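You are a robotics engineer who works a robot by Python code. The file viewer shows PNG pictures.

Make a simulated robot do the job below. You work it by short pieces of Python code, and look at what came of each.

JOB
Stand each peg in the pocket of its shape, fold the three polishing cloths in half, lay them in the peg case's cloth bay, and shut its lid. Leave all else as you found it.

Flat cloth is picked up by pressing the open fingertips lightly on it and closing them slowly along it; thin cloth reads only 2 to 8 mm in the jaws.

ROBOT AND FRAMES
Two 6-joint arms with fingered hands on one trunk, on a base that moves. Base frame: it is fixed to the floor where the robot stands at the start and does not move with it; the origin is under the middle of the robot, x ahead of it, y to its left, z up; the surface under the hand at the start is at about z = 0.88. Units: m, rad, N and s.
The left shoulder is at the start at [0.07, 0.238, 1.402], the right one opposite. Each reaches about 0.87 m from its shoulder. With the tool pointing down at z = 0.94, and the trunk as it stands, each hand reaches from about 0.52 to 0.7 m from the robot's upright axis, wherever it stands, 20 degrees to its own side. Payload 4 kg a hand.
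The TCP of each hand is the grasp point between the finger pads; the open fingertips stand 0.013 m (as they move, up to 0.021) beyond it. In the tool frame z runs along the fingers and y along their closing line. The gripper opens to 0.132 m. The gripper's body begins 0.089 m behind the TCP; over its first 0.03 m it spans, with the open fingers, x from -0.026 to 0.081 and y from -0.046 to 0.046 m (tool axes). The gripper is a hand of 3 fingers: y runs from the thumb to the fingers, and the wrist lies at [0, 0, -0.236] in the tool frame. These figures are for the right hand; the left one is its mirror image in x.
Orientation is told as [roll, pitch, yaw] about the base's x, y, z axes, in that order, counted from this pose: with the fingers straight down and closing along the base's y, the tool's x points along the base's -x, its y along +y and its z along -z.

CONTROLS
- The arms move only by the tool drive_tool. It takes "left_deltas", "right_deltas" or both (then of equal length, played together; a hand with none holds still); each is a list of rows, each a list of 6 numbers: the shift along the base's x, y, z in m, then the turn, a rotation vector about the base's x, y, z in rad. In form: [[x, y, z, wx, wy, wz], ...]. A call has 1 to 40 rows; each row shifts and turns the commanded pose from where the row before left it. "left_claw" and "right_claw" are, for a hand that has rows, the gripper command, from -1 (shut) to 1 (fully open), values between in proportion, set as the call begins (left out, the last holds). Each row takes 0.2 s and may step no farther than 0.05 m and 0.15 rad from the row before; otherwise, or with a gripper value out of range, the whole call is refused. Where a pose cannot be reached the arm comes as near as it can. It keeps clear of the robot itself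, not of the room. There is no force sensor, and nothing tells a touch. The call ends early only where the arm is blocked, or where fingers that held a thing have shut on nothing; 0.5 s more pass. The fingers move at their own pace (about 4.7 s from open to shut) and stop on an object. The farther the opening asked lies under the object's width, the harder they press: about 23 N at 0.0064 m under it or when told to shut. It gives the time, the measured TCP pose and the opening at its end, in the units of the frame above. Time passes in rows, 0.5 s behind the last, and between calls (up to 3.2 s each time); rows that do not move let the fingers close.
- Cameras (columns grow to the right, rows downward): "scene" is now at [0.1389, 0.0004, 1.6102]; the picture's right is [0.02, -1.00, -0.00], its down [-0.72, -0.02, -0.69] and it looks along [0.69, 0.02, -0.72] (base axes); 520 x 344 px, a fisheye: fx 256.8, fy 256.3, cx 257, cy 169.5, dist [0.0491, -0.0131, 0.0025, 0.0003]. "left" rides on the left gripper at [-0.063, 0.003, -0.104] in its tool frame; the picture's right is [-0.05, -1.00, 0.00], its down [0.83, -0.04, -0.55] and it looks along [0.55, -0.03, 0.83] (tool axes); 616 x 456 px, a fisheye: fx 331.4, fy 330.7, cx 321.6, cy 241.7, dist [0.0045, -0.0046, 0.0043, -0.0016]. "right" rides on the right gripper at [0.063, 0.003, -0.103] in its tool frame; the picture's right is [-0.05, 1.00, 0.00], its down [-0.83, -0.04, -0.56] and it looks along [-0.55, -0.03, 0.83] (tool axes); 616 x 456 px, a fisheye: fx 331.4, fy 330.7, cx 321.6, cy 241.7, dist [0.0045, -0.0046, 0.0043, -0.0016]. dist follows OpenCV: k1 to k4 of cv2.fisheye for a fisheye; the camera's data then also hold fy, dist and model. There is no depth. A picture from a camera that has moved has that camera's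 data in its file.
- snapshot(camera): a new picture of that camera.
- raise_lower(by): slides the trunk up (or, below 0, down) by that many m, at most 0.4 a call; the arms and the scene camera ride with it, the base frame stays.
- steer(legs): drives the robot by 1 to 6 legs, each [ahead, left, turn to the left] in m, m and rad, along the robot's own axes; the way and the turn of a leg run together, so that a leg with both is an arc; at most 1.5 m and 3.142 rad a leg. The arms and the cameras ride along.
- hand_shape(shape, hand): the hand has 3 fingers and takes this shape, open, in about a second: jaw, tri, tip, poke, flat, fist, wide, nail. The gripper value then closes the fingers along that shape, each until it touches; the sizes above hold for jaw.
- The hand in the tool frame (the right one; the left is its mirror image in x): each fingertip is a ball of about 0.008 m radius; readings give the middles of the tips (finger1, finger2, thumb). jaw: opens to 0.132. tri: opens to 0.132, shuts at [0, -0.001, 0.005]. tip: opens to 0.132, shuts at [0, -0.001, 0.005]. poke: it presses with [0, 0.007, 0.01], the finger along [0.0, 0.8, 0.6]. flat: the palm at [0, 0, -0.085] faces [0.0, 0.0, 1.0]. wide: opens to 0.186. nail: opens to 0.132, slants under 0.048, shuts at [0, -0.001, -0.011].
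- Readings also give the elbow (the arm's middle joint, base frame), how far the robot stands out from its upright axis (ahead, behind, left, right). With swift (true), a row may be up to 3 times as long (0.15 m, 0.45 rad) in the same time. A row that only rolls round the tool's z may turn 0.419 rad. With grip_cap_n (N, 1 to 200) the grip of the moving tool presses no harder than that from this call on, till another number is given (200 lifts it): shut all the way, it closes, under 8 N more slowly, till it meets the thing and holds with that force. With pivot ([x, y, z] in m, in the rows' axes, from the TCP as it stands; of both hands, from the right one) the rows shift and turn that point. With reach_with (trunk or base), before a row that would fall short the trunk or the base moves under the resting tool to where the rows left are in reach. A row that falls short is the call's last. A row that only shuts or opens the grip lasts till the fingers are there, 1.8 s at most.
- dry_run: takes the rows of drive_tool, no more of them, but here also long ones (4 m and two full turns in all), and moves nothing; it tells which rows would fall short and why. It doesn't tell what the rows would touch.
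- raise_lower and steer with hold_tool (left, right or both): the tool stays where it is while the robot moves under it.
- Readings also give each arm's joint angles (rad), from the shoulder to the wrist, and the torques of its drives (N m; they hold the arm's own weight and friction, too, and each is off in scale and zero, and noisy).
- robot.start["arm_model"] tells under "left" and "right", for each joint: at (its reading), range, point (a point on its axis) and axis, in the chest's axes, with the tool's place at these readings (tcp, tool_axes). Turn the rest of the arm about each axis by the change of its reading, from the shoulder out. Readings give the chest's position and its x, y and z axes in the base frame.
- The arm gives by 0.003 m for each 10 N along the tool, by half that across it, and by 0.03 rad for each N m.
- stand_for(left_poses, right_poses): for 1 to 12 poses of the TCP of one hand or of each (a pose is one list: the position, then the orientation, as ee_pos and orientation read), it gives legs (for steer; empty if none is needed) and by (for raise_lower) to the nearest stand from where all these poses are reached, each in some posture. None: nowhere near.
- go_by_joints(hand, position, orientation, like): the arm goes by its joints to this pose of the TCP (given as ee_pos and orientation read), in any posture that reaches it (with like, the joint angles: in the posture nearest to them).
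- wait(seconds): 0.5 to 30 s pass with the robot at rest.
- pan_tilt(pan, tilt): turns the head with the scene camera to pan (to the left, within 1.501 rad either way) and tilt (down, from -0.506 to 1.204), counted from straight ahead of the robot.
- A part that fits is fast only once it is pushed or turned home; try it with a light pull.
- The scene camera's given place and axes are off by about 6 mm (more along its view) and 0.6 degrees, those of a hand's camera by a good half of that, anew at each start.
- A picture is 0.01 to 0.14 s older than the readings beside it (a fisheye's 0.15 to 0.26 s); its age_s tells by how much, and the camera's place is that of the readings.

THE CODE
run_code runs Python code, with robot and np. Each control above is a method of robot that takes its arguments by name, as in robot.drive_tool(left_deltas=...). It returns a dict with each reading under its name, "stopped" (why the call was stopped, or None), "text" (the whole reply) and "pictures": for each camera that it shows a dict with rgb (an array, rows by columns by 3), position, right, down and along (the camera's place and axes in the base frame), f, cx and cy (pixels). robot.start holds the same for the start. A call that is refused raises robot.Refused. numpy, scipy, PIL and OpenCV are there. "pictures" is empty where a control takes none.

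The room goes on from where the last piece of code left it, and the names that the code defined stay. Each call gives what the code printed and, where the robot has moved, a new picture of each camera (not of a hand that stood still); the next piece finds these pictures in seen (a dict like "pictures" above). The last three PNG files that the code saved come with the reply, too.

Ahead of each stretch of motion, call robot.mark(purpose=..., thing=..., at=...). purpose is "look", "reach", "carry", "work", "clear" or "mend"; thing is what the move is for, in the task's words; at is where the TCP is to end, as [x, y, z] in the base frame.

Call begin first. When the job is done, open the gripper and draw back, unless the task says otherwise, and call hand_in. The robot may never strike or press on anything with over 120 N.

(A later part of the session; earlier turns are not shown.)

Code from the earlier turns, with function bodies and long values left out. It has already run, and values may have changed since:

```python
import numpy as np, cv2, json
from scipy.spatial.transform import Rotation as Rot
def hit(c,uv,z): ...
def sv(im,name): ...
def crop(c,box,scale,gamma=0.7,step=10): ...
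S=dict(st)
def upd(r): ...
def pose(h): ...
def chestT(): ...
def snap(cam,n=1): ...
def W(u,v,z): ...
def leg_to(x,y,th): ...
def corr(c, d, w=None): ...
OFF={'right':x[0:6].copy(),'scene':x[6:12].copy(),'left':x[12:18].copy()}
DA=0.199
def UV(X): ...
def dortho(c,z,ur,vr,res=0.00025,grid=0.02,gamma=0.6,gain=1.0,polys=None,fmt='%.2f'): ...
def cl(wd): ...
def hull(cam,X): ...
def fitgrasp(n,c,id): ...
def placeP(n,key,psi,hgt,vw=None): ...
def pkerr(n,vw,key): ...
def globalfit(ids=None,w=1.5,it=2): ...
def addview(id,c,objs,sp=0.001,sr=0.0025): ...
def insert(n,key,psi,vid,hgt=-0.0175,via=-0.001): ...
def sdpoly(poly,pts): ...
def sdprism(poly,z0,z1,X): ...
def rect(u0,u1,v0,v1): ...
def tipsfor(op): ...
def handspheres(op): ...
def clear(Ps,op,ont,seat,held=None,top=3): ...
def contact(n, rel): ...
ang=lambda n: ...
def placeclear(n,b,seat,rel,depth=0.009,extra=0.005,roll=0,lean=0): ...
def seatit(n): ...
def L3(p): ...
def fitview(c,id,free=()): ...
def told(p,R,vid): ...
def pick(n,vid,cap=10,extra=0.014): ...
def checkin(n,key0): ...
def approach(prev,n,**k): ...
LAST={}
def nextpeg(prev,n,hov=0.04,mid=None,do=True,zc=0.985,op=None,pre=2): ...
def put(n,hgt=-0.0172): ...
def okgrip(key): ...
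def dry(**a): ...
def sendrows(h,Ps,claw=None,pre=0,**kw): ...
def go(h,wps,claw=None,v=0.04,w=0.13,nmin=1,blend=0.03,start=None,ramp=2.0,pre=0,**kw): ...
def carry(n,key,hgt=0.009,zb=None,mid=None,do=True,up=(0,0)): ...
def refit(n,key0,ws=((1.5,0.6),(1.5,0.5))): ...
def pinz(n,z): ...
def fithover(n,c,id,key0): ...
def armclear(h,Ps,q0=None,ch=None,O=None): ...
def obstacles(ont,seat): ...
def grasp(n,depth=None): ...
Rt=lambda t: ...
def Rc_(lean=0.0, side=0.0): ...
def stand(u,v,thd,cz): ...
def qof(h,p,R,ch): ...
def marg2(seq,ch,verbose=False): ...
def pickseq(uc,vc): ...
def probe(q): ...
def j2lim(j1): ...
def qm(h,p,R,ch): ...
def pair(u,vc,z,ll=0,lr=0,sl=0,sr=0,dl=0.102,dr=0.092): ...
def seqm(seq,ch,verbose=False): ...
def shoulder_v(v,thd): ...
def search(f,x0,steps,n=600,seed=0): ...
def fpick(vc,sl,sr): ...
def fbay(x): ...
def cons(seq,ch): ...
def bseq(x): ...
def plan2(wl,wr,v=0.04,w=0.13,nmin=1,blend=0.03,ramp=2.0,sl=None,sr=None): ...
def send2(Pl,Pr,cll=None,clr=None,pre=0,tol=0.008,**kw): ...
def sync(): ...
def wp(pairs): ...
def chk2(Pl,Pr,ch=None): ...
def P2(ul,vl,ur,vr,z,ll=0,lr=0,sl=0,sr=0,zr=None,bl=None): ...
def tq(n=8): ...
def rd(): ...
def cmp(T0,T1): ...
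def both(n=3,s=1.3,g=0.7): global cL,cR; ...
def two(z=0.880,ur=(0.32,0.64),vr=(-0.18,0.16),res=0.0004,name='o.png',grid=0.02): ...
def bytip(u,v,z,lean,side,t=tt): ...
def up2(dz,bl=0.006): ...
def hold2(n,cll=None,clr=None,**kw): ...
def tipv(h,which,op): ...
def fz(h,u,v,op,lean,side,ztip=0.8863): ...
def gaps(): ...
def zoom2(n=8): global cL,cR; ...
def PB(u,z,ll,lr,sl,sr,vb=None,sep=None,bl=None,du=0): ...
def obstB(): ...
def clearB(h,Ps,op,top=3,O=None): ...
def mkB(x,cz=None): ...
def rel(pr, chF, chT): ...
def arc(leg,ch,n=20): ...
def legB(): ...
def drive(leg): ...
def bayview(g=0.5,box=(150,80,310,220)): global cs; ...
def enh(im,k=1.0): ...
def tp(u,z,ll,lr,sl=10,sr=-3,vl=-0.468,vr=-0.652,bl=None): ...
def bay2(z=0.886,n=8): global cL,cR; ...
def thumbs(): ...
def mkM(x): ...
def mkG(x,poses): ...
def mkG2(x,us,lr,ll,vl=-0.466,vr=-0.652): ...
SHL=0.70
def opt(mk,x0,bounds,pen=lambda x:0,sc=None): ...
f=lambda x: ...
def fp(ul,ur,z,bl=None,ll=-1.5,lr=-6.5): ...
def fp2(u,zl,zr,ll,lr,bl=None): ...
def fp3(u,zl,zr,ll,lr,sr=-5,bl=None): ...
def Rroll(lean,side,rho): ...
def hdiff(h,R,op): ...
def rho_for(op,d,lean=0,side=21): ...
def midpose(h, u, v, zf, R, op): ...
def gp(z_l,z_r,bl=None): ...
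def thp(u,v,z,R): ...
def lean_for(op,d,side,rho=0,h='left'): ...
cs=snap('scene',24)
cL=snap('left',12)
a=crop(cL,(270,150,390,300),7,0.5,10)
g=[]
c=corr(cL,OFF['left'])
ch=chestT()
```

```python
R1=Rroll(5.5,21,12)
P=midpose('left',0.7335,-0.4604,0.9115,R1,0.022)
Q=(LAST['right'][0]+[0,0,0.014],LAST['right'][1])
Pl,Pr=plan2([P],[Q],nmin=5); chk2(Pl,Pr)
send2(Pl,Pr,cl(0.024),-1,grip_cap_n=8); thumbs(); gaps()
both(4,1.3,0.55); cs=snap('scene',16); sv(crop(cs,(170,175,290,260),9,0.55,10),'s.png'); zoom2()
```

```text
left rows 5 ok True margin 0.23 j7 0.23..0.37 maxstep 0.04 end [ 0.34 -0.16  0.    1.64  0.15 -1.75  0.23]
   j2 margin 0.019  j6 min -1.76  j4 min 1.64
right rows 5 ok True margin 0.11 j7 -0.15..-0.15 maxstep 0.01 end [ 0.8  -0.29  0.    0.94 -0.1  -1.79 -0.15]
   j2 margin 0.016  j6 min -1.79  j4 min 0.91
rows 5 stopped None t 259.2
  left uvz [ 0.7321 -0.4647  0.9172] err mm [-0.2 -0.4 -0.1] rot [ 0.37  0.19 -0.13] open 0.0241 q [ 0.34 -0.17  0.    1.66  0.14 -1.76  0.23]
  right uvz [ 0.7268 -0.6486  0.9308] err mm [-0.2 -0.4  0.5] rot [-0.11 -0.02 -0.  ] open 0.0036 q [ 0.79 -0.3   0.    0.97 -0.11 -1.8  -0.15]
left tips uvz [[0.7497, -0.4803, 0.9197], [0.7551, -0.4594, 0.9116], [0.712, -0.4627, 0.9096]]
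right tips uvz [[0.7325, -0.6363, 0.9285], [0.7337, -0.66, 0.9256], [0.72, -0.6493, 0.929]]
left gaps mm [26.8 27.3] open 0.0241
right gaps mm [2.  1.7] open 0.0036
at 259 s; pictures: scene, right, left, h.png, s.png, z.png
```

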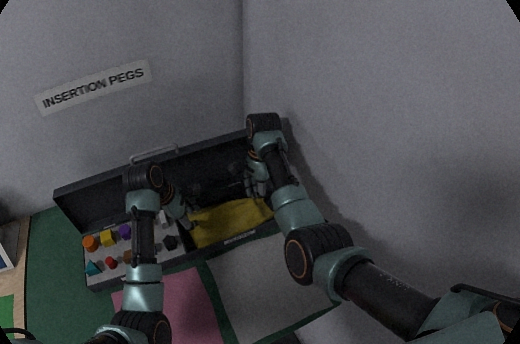

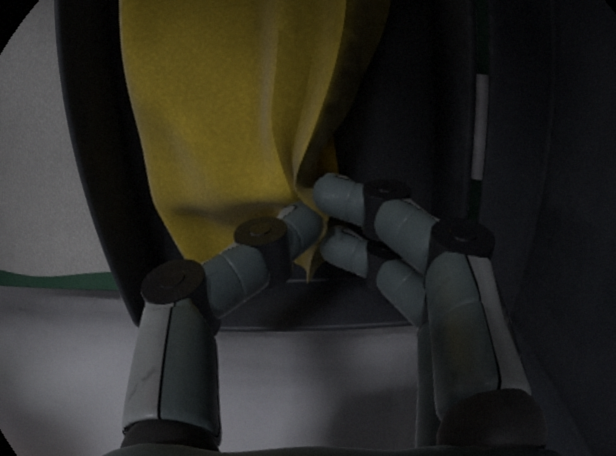

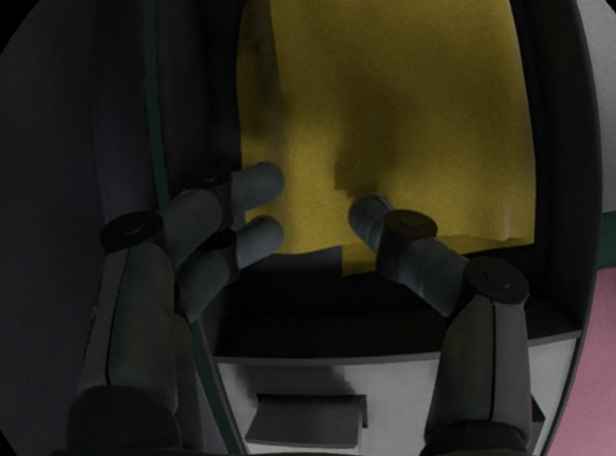

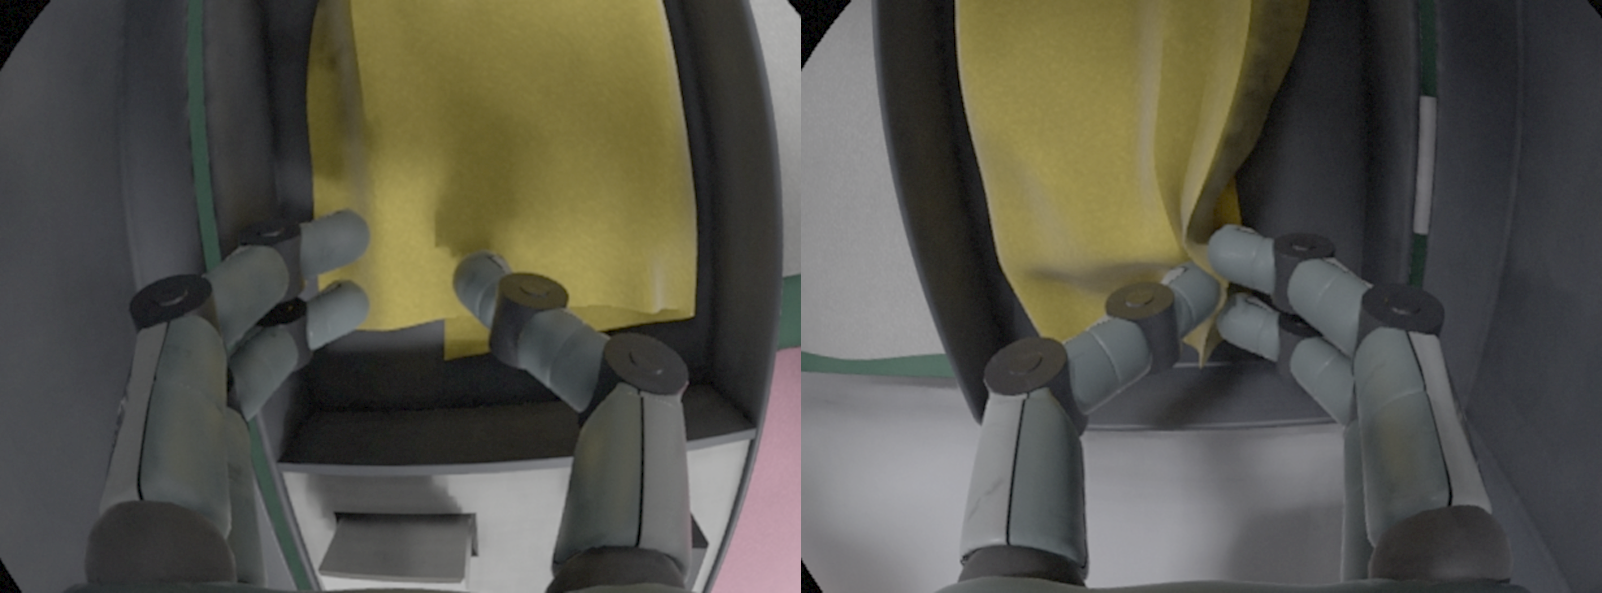

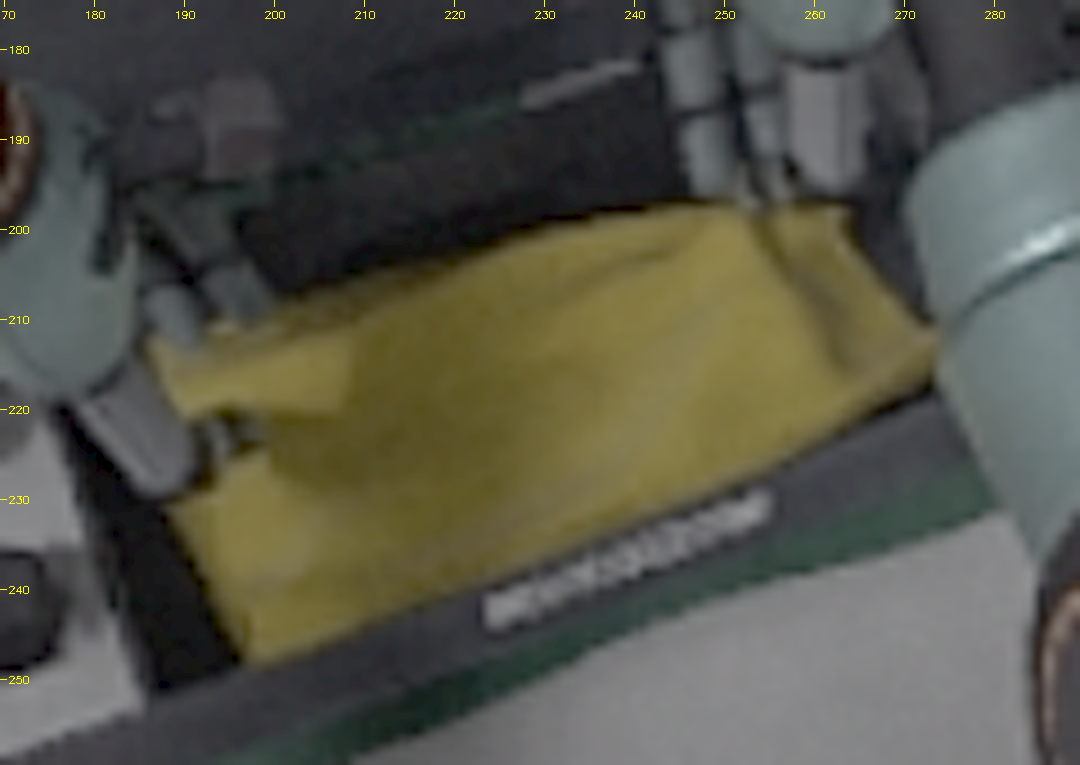

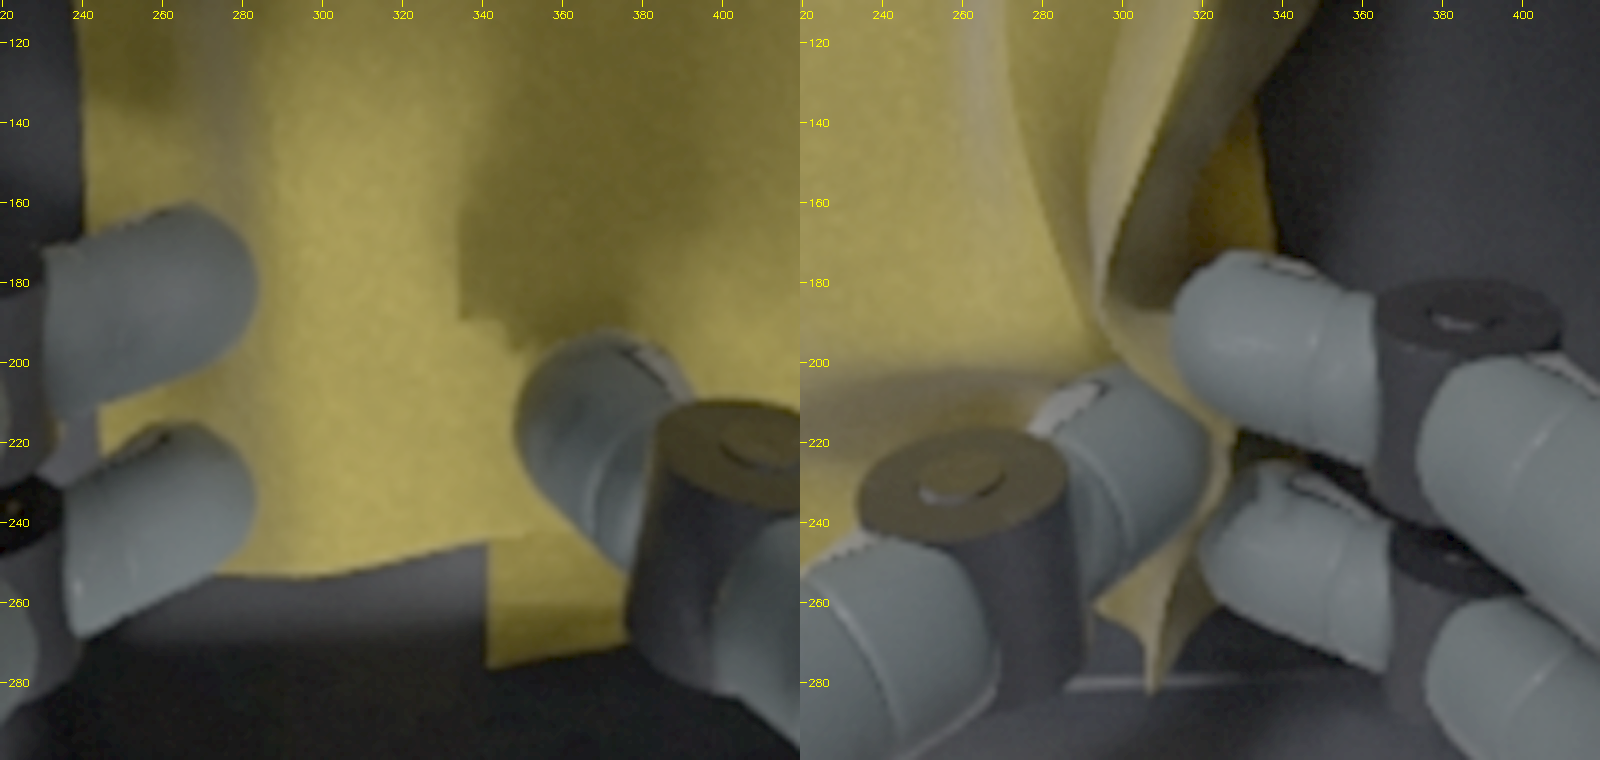

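```python
cL=snap('left',8); cR=snap('right',8)
a=dortho(corr(cL,OFF['left']),0.889,(0.60,0.80),(-0.58,-0.40),res=0.00025,gamma=0.6,gain=1.6); b=dortho(corr(cR,OFF['right']),0.888,(0.60,0.80),(-0.72,-0.54),res=0.00025,gamma=0.6,gain=3.0)
sv(np.hstack([a,b]),'o.png')
x,y,hd=S['robot x, y, heading']; su,sv_=UV(np.array([x,y,0]))[:2]; th=np.degrees(hd-DA); cz=S['chest position'][2]; print(su,sv_,th,cz)
for du,dv,dth in((0,0,0),(-0.02,0,0),(-0.03,0,0),(-0.03,0.005,-2),(-0.03,0.01,-5),(-0.04,0.01,-2),(-0.02,0.01,-5)):
    c2=stand(su+du,sv_+dv,th+dth,cz); print(du,dv,dth,'right',np.round(cons([LAST],c2)[3:],3),'shoulder',round(shoulder_v(sv_+dv,th+dth),3))
    for side in(21,15,9):
        l=lean_for(0.004,0.0005,side,10); P=midpose('left',0.738,-0.474,0.899,Rroll(l,side,10),0.004)
        print('    side',side,'lean %.1f'%l,np.round(cons([{'left':P,'right':LAST['right']}],c2)[:3],3))
print(SHL)
```

```text
0.17043567209213015 -0.384583127137039 -19.480565034447988 1.3263
0 0 0 right [0.03 0.12 0.14] shoulder -0.7
    side 21 lean 9.8 [-0.03   0.185  0.6  ]
    side 15 lean 7.5 [-0.064  0.152  0.54 ]
    side 9 lean 5.2 [-0.083  0.126  0.472]
-0.02 0 0 right [0.061 0.166 0.063] shoulder -0.7
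    side 21 lean 9.8 [0.009 0.196 0.536]
    side 15 lean 7.5 [-0.014  0.164  0.477]
    side 9 lean 5.2 [-0.028  0.139  0.409]
-0.03 0 0 right [0.079 0.198 0.025] shoulder -0.7
    side 21 lean 9.8 [0.029 0.203 0.504]
    side 15 lean 7.5 [0.011 0.171 0.444]
    side 9 lean 5.2 [-0.002  0.147  0.377]
-0.03 0.005 -2 right [ 0.073  0.246 -0.01 ] shoulder -0.694
    side 21 lean 9.8 [0.059 0.2   0.527]
    side 15 lean 7.5 [0.038 0.166 0.467]
    side 9 lean 5.2 [0.024 0.14  0.399]
-0.03 0.01 -5 right [ 0.063  0.336 -0.061] shoulder -0.686
    side 21 lean 9.8 [0.115 0.196 0.565]
    side 15 lean 7.5 [0.086 0.158 0.505]
    side 9 lean 5.2 [0.069 0.129 0.438]
-0.04 0.01 -2 right [ 0.106  0.315 -0.05 ] shoulder -0.689
    side 21 lean 9.8 [0.071 0.209 0.486]
    side 15 lean 7.5 [0.055 0.176 0.426]
    side 9 lean 5.2 [0.042 0.151 0.358]
-0.02 0.01 -5 right [ 0.046  0.283 -0.023] shoulder -0.686
    side 21 lean 9.8 [0.098 0.19  0.597]
    side 15 lean 7.5 [0.062 0.152 0.537]
    side 9 lean 5.2 [0.044 0.122 0.469]
0.7
at 259 s; pictures: o.png
```

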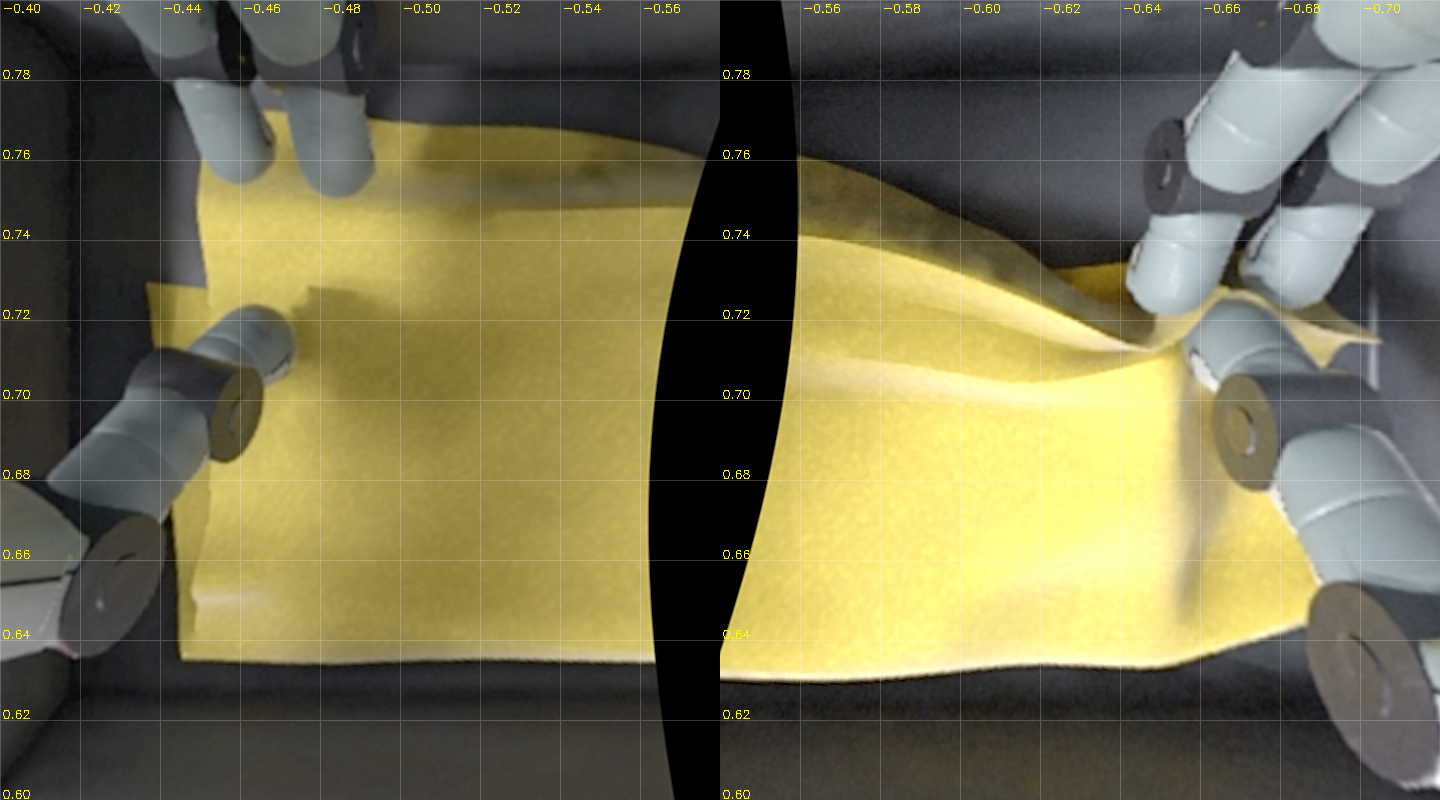

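```python
def mk(x):
    R=Rc_(1.0,6); seq=[{'left':midpose('left',0.7365,-0.474,0.897,R,0.028),'right':LAST['right']},{'left':(W(0.7365,-0.48,0.925),Rc_(2,6)),'right':LAST['right']},dict(LAST)]
    return seq,stand(x[0],x[1],x[2],cz)
x,m=opt(mk,[0.15,-0.38,-20],[(0.10,0.18),(-0.40,-0.35),(-26,-15)],sc=[0.1,0.1,10]); print(np.round(x,4),m,np.round(cons(*mk(x)),3),shoulder_v(x[1],x[2]))
t=W(x[0],x[1],0); leg=leg_to(t[0],t[1],DA+np.radians(x[2])); print(leg)
for op,l in((0.028,1),(0.034,1),(0.030,3)):
    for u in(0.7335,0.7365):
        P=midpose('left',u,-0.474,0.897,Rc_(l,6),op); print(op,l,u,clearB('left',[P],op),round(hdiff('left',P[1],op)*1000,1))
```

```text
[  0.1526  -0.3865 -22.1479] 0.027816956201541905 [0.041 0.098 0.384 0.028 0.195 0.028 0.028 0.073 0.427 0.028 0.195 0.028 0.125 0.137 0.59  0.028 0.195 0.028] -0.6999999713466778
[-0.015998878570308614, -0.008115443822184267, -0.04655290926616826]
0.028 1 0.7335 [('back', 2.5), ('floor', 7.6), ('lidtop', 27.9)] 1.8
0.028 1 0.7365 [('back', -0.4), ('floor', 7.6), ('lidtop', 25.4)] 1.8
0.034 1 0.7335 [('back', 0.9), ('floor', 7.6), ('lidtop', 27.8)] 1.7
0.034 1 0.7365 [('back', -2.0), ('floor', 7.6), ('lidtop', 25.4)] 1.7
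0.03 3 0.7335 [('back', 3.1), ('floor', 7.6), ('lidback', 32.0)] 0.1
0.03 3 0.7365 [('back', 0.2), ('floor', 7.6), ('lidback', 29.0)] 0.1
at 259 s; pictures: none, as the robot has not moved
```

```python
robot.mark(purpose='mend',thing='yellow polishing cloth (left hand pinches its top layer anew)',at=[float(v) for v in W(0.7335,-0.479,0.901)])
keep={h:LAST[h] for h in('left','right')}
r=upd(robot.steer(legs=[leg],hold_tool='both')); x1,y1,h1=S['robot x, y, heading']
print(r['stopped'],S['t'],np.round(UV(np.array([x1,y1,0])),4),np.degrees(h1-DA),S['chest position'][2])
for h in('left','right'): p,R=pose(h); print(h,np.round(UV(p),4),np.round(UV(p-keep[h][0])*1000,1),np.round(np.degrees(Rot.from_matrix(R@keep[h][1].T).as_rotvec()),2),S[h+'_opening'])
sync()
P=midpose('left',0.7335,-0.474,0.9055,Rc_(1.5,6),0.031)
Pl,Pr=plan2([P],[LAST['right']],nmin=4); chk2(Pl,Pr); print(clearB('left',Pl,0.031))
bay2(0.889)
```

```text
None 260.8 [ 0.1575 -0.389   0.    ] -22.17346667156286 1.3263
left [ 0.7324 -0.4637  0.9181] [0.1 0.6 0.8] [ 0.3  -0.14 -0.19] 0.0241
right [ 0.7278 -0.6483  0.9307] [ 0.8 -0.1  0.4] [ 0.11  0.02 -0.4 ] 0.0036
left rows 4 ok True margin 0.16 j7 0.27..0.45 maxstep 0.13 end [ 0.51 -0.21  0.    1.4  -0.11 -1.85  0.45]
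   j2 margin 0.019  j6 min -1.85  j4 min 1.40
right rows 4 ok True margin 0.07 j7 -0.12..-0.12 maxstep 0.00 end [ 0.96 -0.33  0.    0.64 -0.08 -1.65 -0.12]
   j2 margin 0.014  j6 min -1.65  j4 min 0.64
[('back', 4.2), ('floor', 16.1), ('board', 28.4)]
at 261 s; pictures: scene, o.png
```

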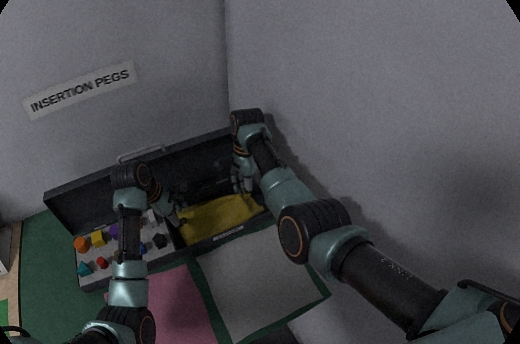

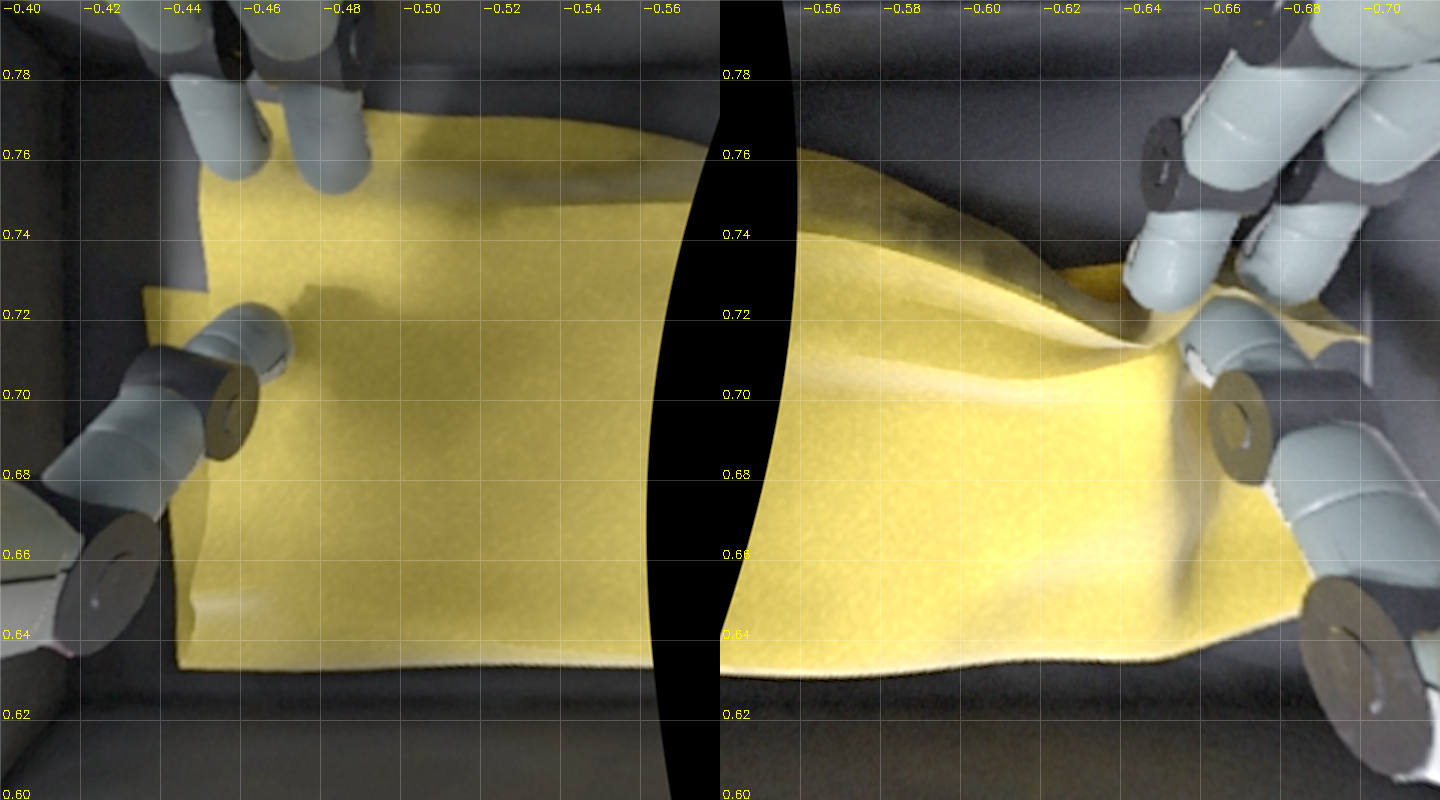

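```python
R=Rc_(0.9,6)
P1=midpose('left',0.7325,-0.474,0.907,R,0.031); P2_=midpose('left',0.7325,-0.474,0.8945,R,0.031)
Pl,Pr=plan2([P1+(0.005,),P2_],[LAST['right']+(0.005,),LAST['right']],v=0.008,w=0.07); chk2(Pl,Pr); print(clearB('left',Pl,0.031))
send2(Pl,Pr,cl(0.032),-1,grip_cap_n=7); thumbs(); gaps(); zoom2()
```

```text
left rows 8 ok True margin 0.16 j7 0.27..0.46 maxstep 0.07 end [ 0.51 -0.2   0.    1.37 -0.1  -1.82  0.46]
   j2 margin 0.023  j6 min -1.85  j4 min 1.37
right rows 8 ok True margin 0.07 j7 -0.12..-0.12 maxstep 0.00 end [ 0.96 -0.33  0.    0.64 -0.08 -1.65 -0.12]
   j2 margin 0.014  j6 min -1.65  j4 min 0.64
[('back', 2.3), ('floor', 5.1), ('lidtop', 26.9)]
rows 8 stopped None t 262.9
  left uvz [ 0.7321 -0.48    0.9038] err mm [-0.9 -0.5  3.1] rot [ 0.22 -0.03 -0.18] open 0.032 q [ 0.5  -0.21  0.    1.4  -0.1  -1.84  0.45]
  right uvz [ 0.7274 -0.6485  0.9309] err mm [-0.5 -0.2  0.2] rot [0. 0. 0.] open 0.0036 q [ 0.94 -0.33  0.    0.68 -0.09 -1.67 -0.12]
left tips uvz [[0.7558, -0.4927, 0.9012], [0.7536, -0.4682, 0.898], [0.707, -0.4801, 0.899]]
right tips uvz [[0.7331, -0.6362, 0.9286], [0.7342, -0.6599, 0.9256], [0.7205, -0.6492, 0.9291]]
left gaps mm [34.4 32.1] open 0.032
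right gaps mm [2.  1.7] open 0.0036
at 263 s; pictures: scene, left, z.png
```

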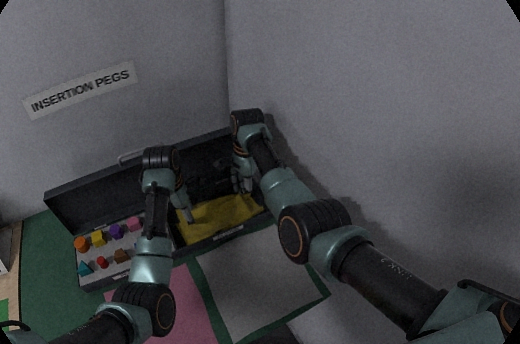

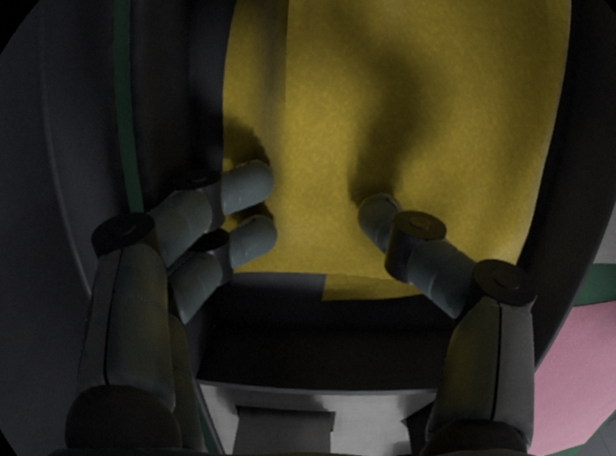

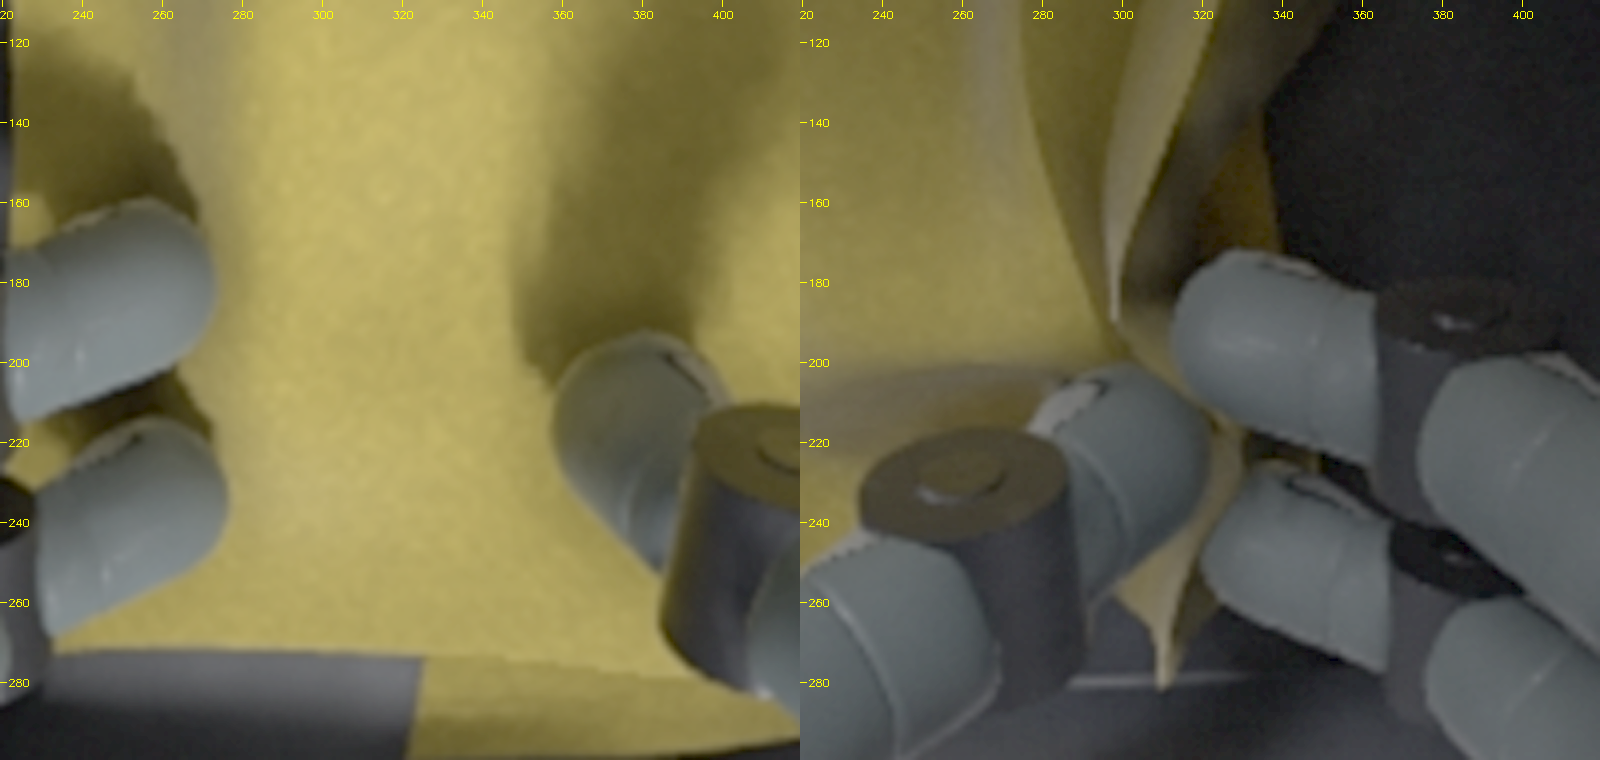

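```python
P=midpose('left',0.7325,-0.474,0.8947,Rc_(1.3,6),0.020)
Pl,Pr=plan2([P],[LAST['right']],nmin=5,ramp=0.5)
send2(Pl,Pr,cl(0.021),-1,grip_cap_n=7); thumbs(); gaps(); zoom2()
```

```text
rows 5 stopped None t 264.4
  left uvz [ 0.7333 -0.4797  0.9025] err mm [ 0.4 -0.3  1.7] rot [-0.07 -0.03  0.28] open 0.0185 q [ 0.5  -0.21  0.    1.4  -0.1  -1.83  0.46]
  right uvz [ 0.728  -0.6483  0.9305] err mm [ 0.2 -0.  -0.2] rot [0. 0. 0.] open 0.0036 q [ 0.94 -0.33  0.    0.68 -0.09 -1.67 -0.12]
left tips uvz [[0.749, -0.4913, 0.9005], [0.7472, -0.4679, 0.8972], [0.7192, -0.4799, 0.9004]]
right tips uvz [[0.7337, -0.636, 0.9282], [0.7348, -0.6598, 0.9252], [0.7212, -0.649, 0.9287]]
left gaps mm [15.9 14.6] open 0.0185
right gaps mm [2.  1.7] open 0.0036
at 264 s; pictures: scene, left, z.png
```

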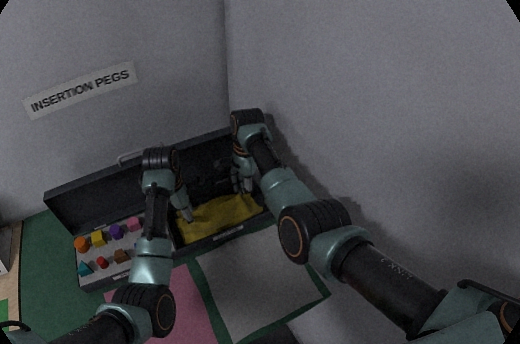

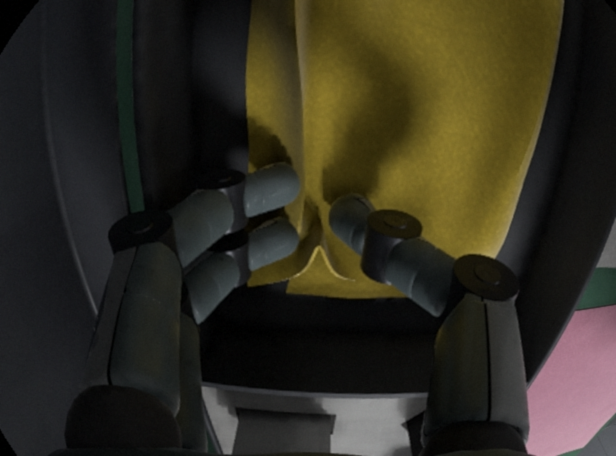

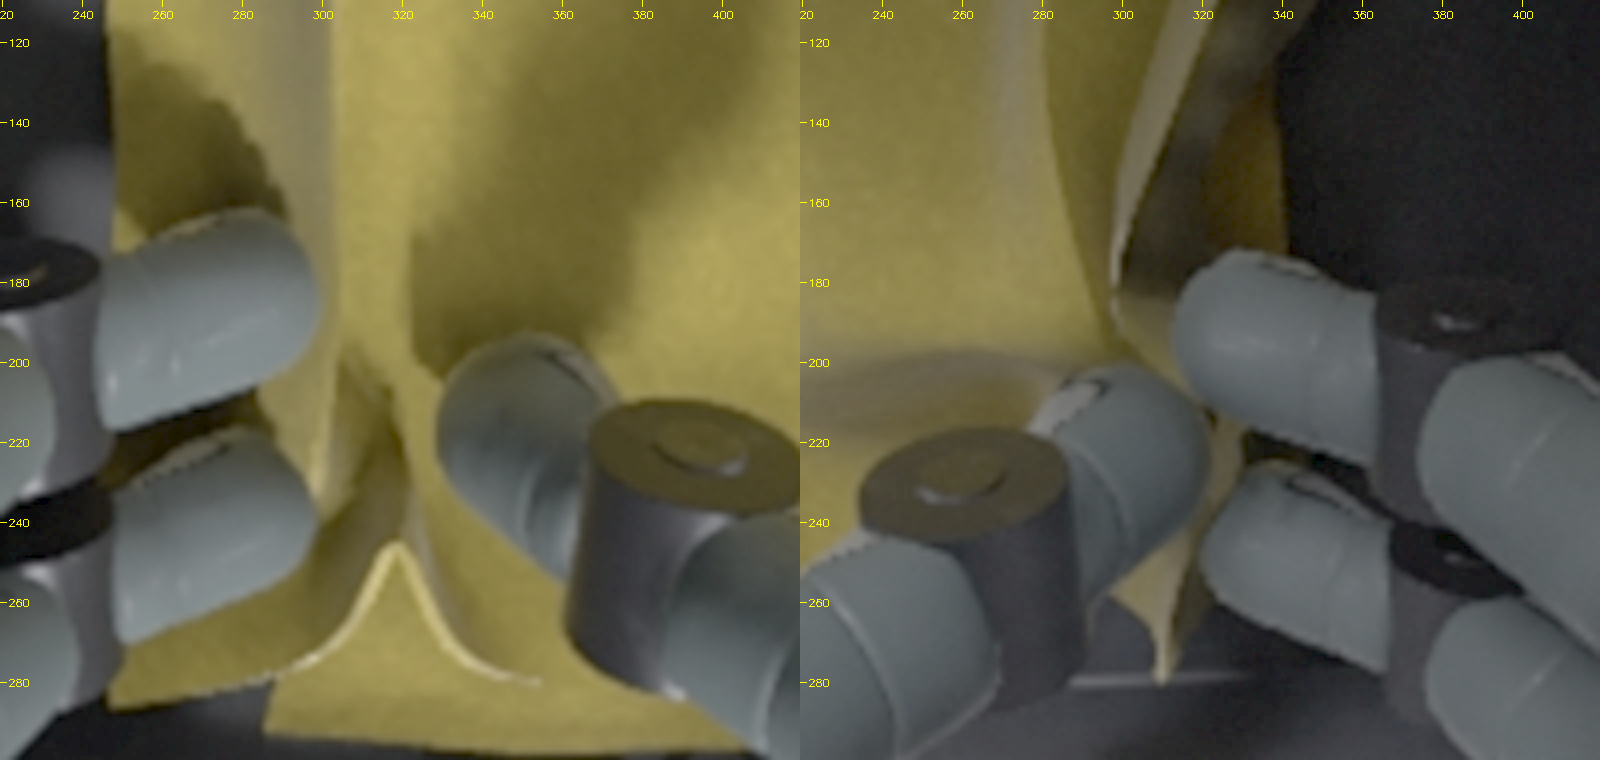

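```python
P=(LAST['left'][0]+[0,0,0.0012],Rc_(1.6,6))
Pl,Pr=plan2([P],[LAST['right']],nmin=7,ramp=0.5)
send2(Pl,Pr,-1,-1,grip_cap_n=6); thumbs(); gaps(); zoom2()
```

```text
rows 7 stopped None t 266.1
  left uvz [ 0.7334 -0.4794  0.9025] err mm [0.5 0.  0.5] rot [-0.21  0.36  0.18] open 0.0083 q [ 0.5  -0.21  0.    1.4  -0.1  -1.83  0.45]
  right uvz [ 0.7283 -0.6486  0.9304] err mm [ 0.5 -0.3 -0.3] rot [0. 0. 0.] open 0.0017 q [ 0.94 -0.33  0.    0.68 -0.09 -1.67 -0.12]
left tips uvz [[0.7413, -0.4913, 0.9013], [0.7422, -0.468, 0.8968], [0.7256, -0.4792, 0.9007]]
right tips uvz [[0.734, -0.6363, 0.9281], [0.7361, -0.6602, 0.9246], [0.7205, -0.6481, 0.927]]
left gaps mm [3.8 4.4] open 0.0083
right gaps mm [1.9 3.8] open 0.0017
at 266 s; pictures: scene, left, z.png
```

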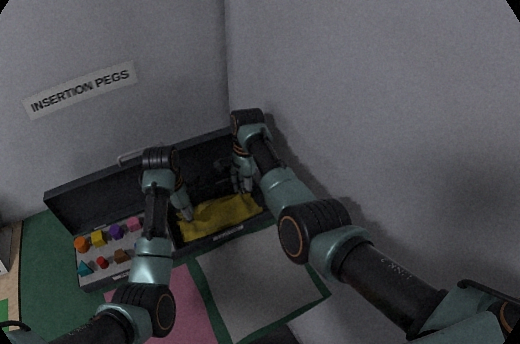

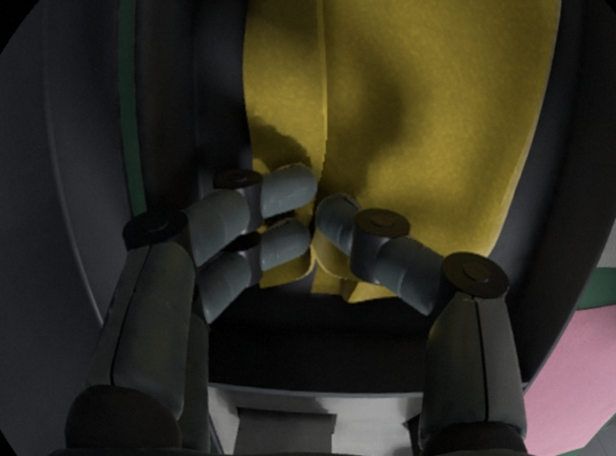

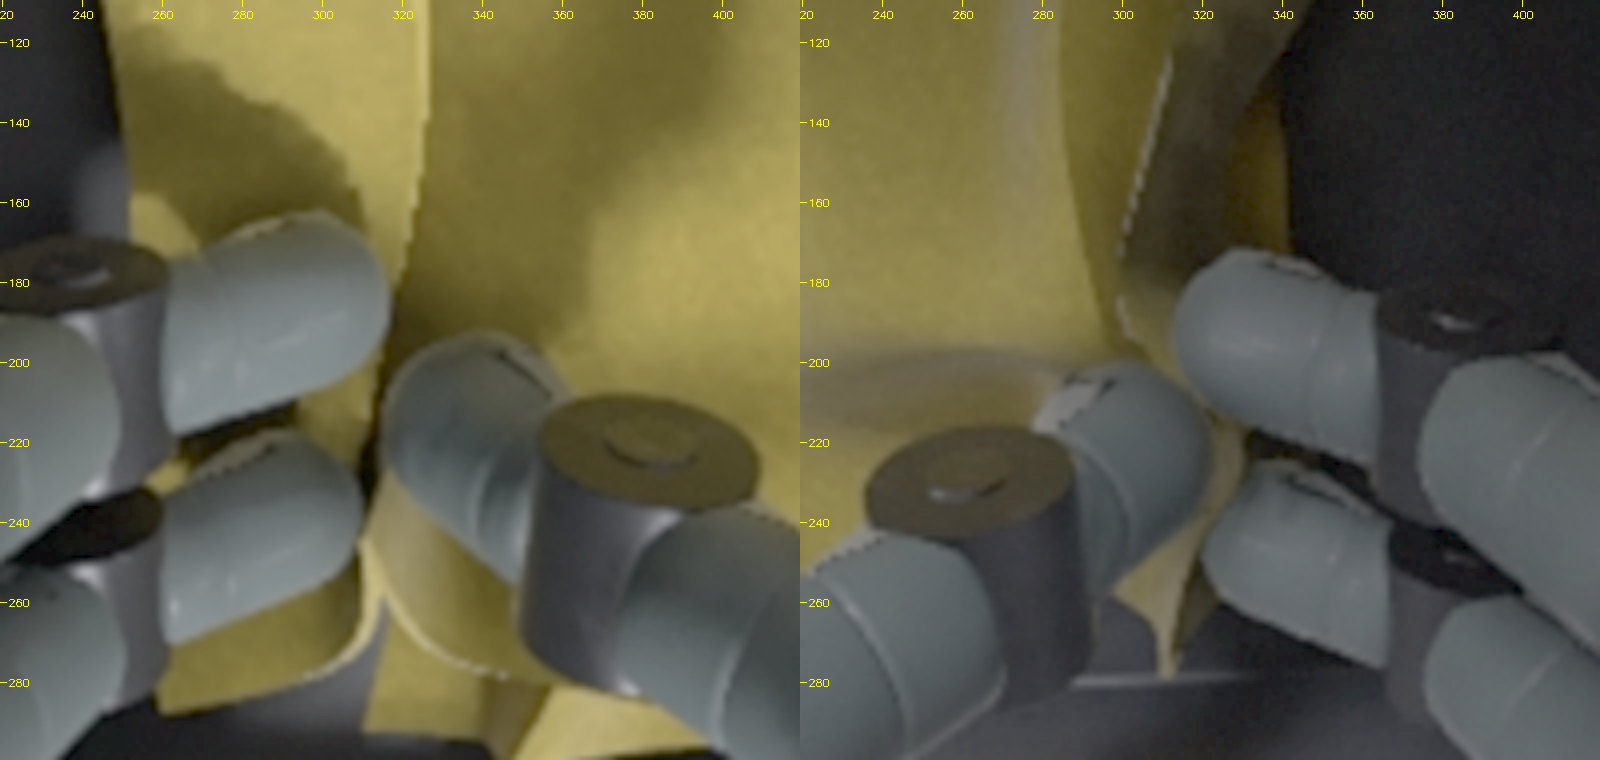

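```python
robot.mark(purpose='mend',thing='yellow polishing cloth (lift its top layer and lay it again evenly)',at=[float(v) for v in W(0.73,-0.479,0.93)])
hold2(3,-1,-1,grip_cap_n=10); gaps()
P=(W(0.7325,-0.4775,0.930),Rc_(1.6,9))
Pl,Pr=plan2([P],[LAST['right']],v=0.008); chk2(Pl,Pr)
send2(Pl,Pr,-1,-1,grip_cap_n=8); thumbs(); gaps(); bayview(0.55,(150,150,290,260)); zoom2()
```

```text
rows 3 stopped None t 266.8
  left uvz [ 0.733  -0.4791  0.9026] err mm [0.1 0.4 0.6] rot [-0.21  0.36  0.18] open 0.0059 q [ 0.49 -0.21  0.    1.4  -0.1  -1.84  0.45]
  right uvz [ 0.7281 -0.6482  0.9305] err mm [ 0.3  0.  -0.2] rot [0. 0. 0.] open 0.001 q [ 0.94 -0.33  0.    0.69 -0.09 -1.67 -0.12]
left gaps mm [-0.9  2.5] open 0.0059
right gaps mm [1.9 3.3] open 0.001
left rows 6 ok True margin 0.12 j7 0.45..0.46 maxstep 0.02 end [ 0.5  -0.19  0.    1.48 -0.04 -1.89  0.46]
   j2 margin 0.016  j6 min -1.89  j4 min 1.39
right rows 6 ok True margin 0.07 j7 -0.12..-0.12 maxstep 0.00 end [ 0.96 -0.33  0.    0.65 -0.08 -1.65 -0.12]
   j2 margin 0.013  j6 min -1.65  j4 min 0.65
rows 6 stopped None t 268.3
  left uvz [ 0.7327 -0.4775  0.9296] err mm [ 0.2  0.  -0.4] rot [0.13 0.25 0.18] open 0.0003 q [ 0.5  -0.19  0.    1.49 -0.04 -1.9   0.46]
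  right uvz [ 0.7283 -0.6485  0.9304] err mm [ 0.5 -0.2 -0.3] rot [0. 0. 0.] open 0.0 q [ 0.94 -0.33  0.    0.69 -0.09 -1.67 -0.12]
left tips uvz [[0.7358, -0.4894, 0.9283], [0.7394, -0.4663, 0.9226], [0.7282, -0.4775, 0.9272]]
right tips uvz [[0.7341, -0.636, 0.9267], [0.7357, -0.6599, 0.9255], [0.7205, -0.648, 0.927]]
left gaps mm [-1.8  0.4] open 0.0003
right gaps mm [2.1 3.3] open 0.0
at 268 s; pictures: scene, left, h.png, s.png, z.png
```

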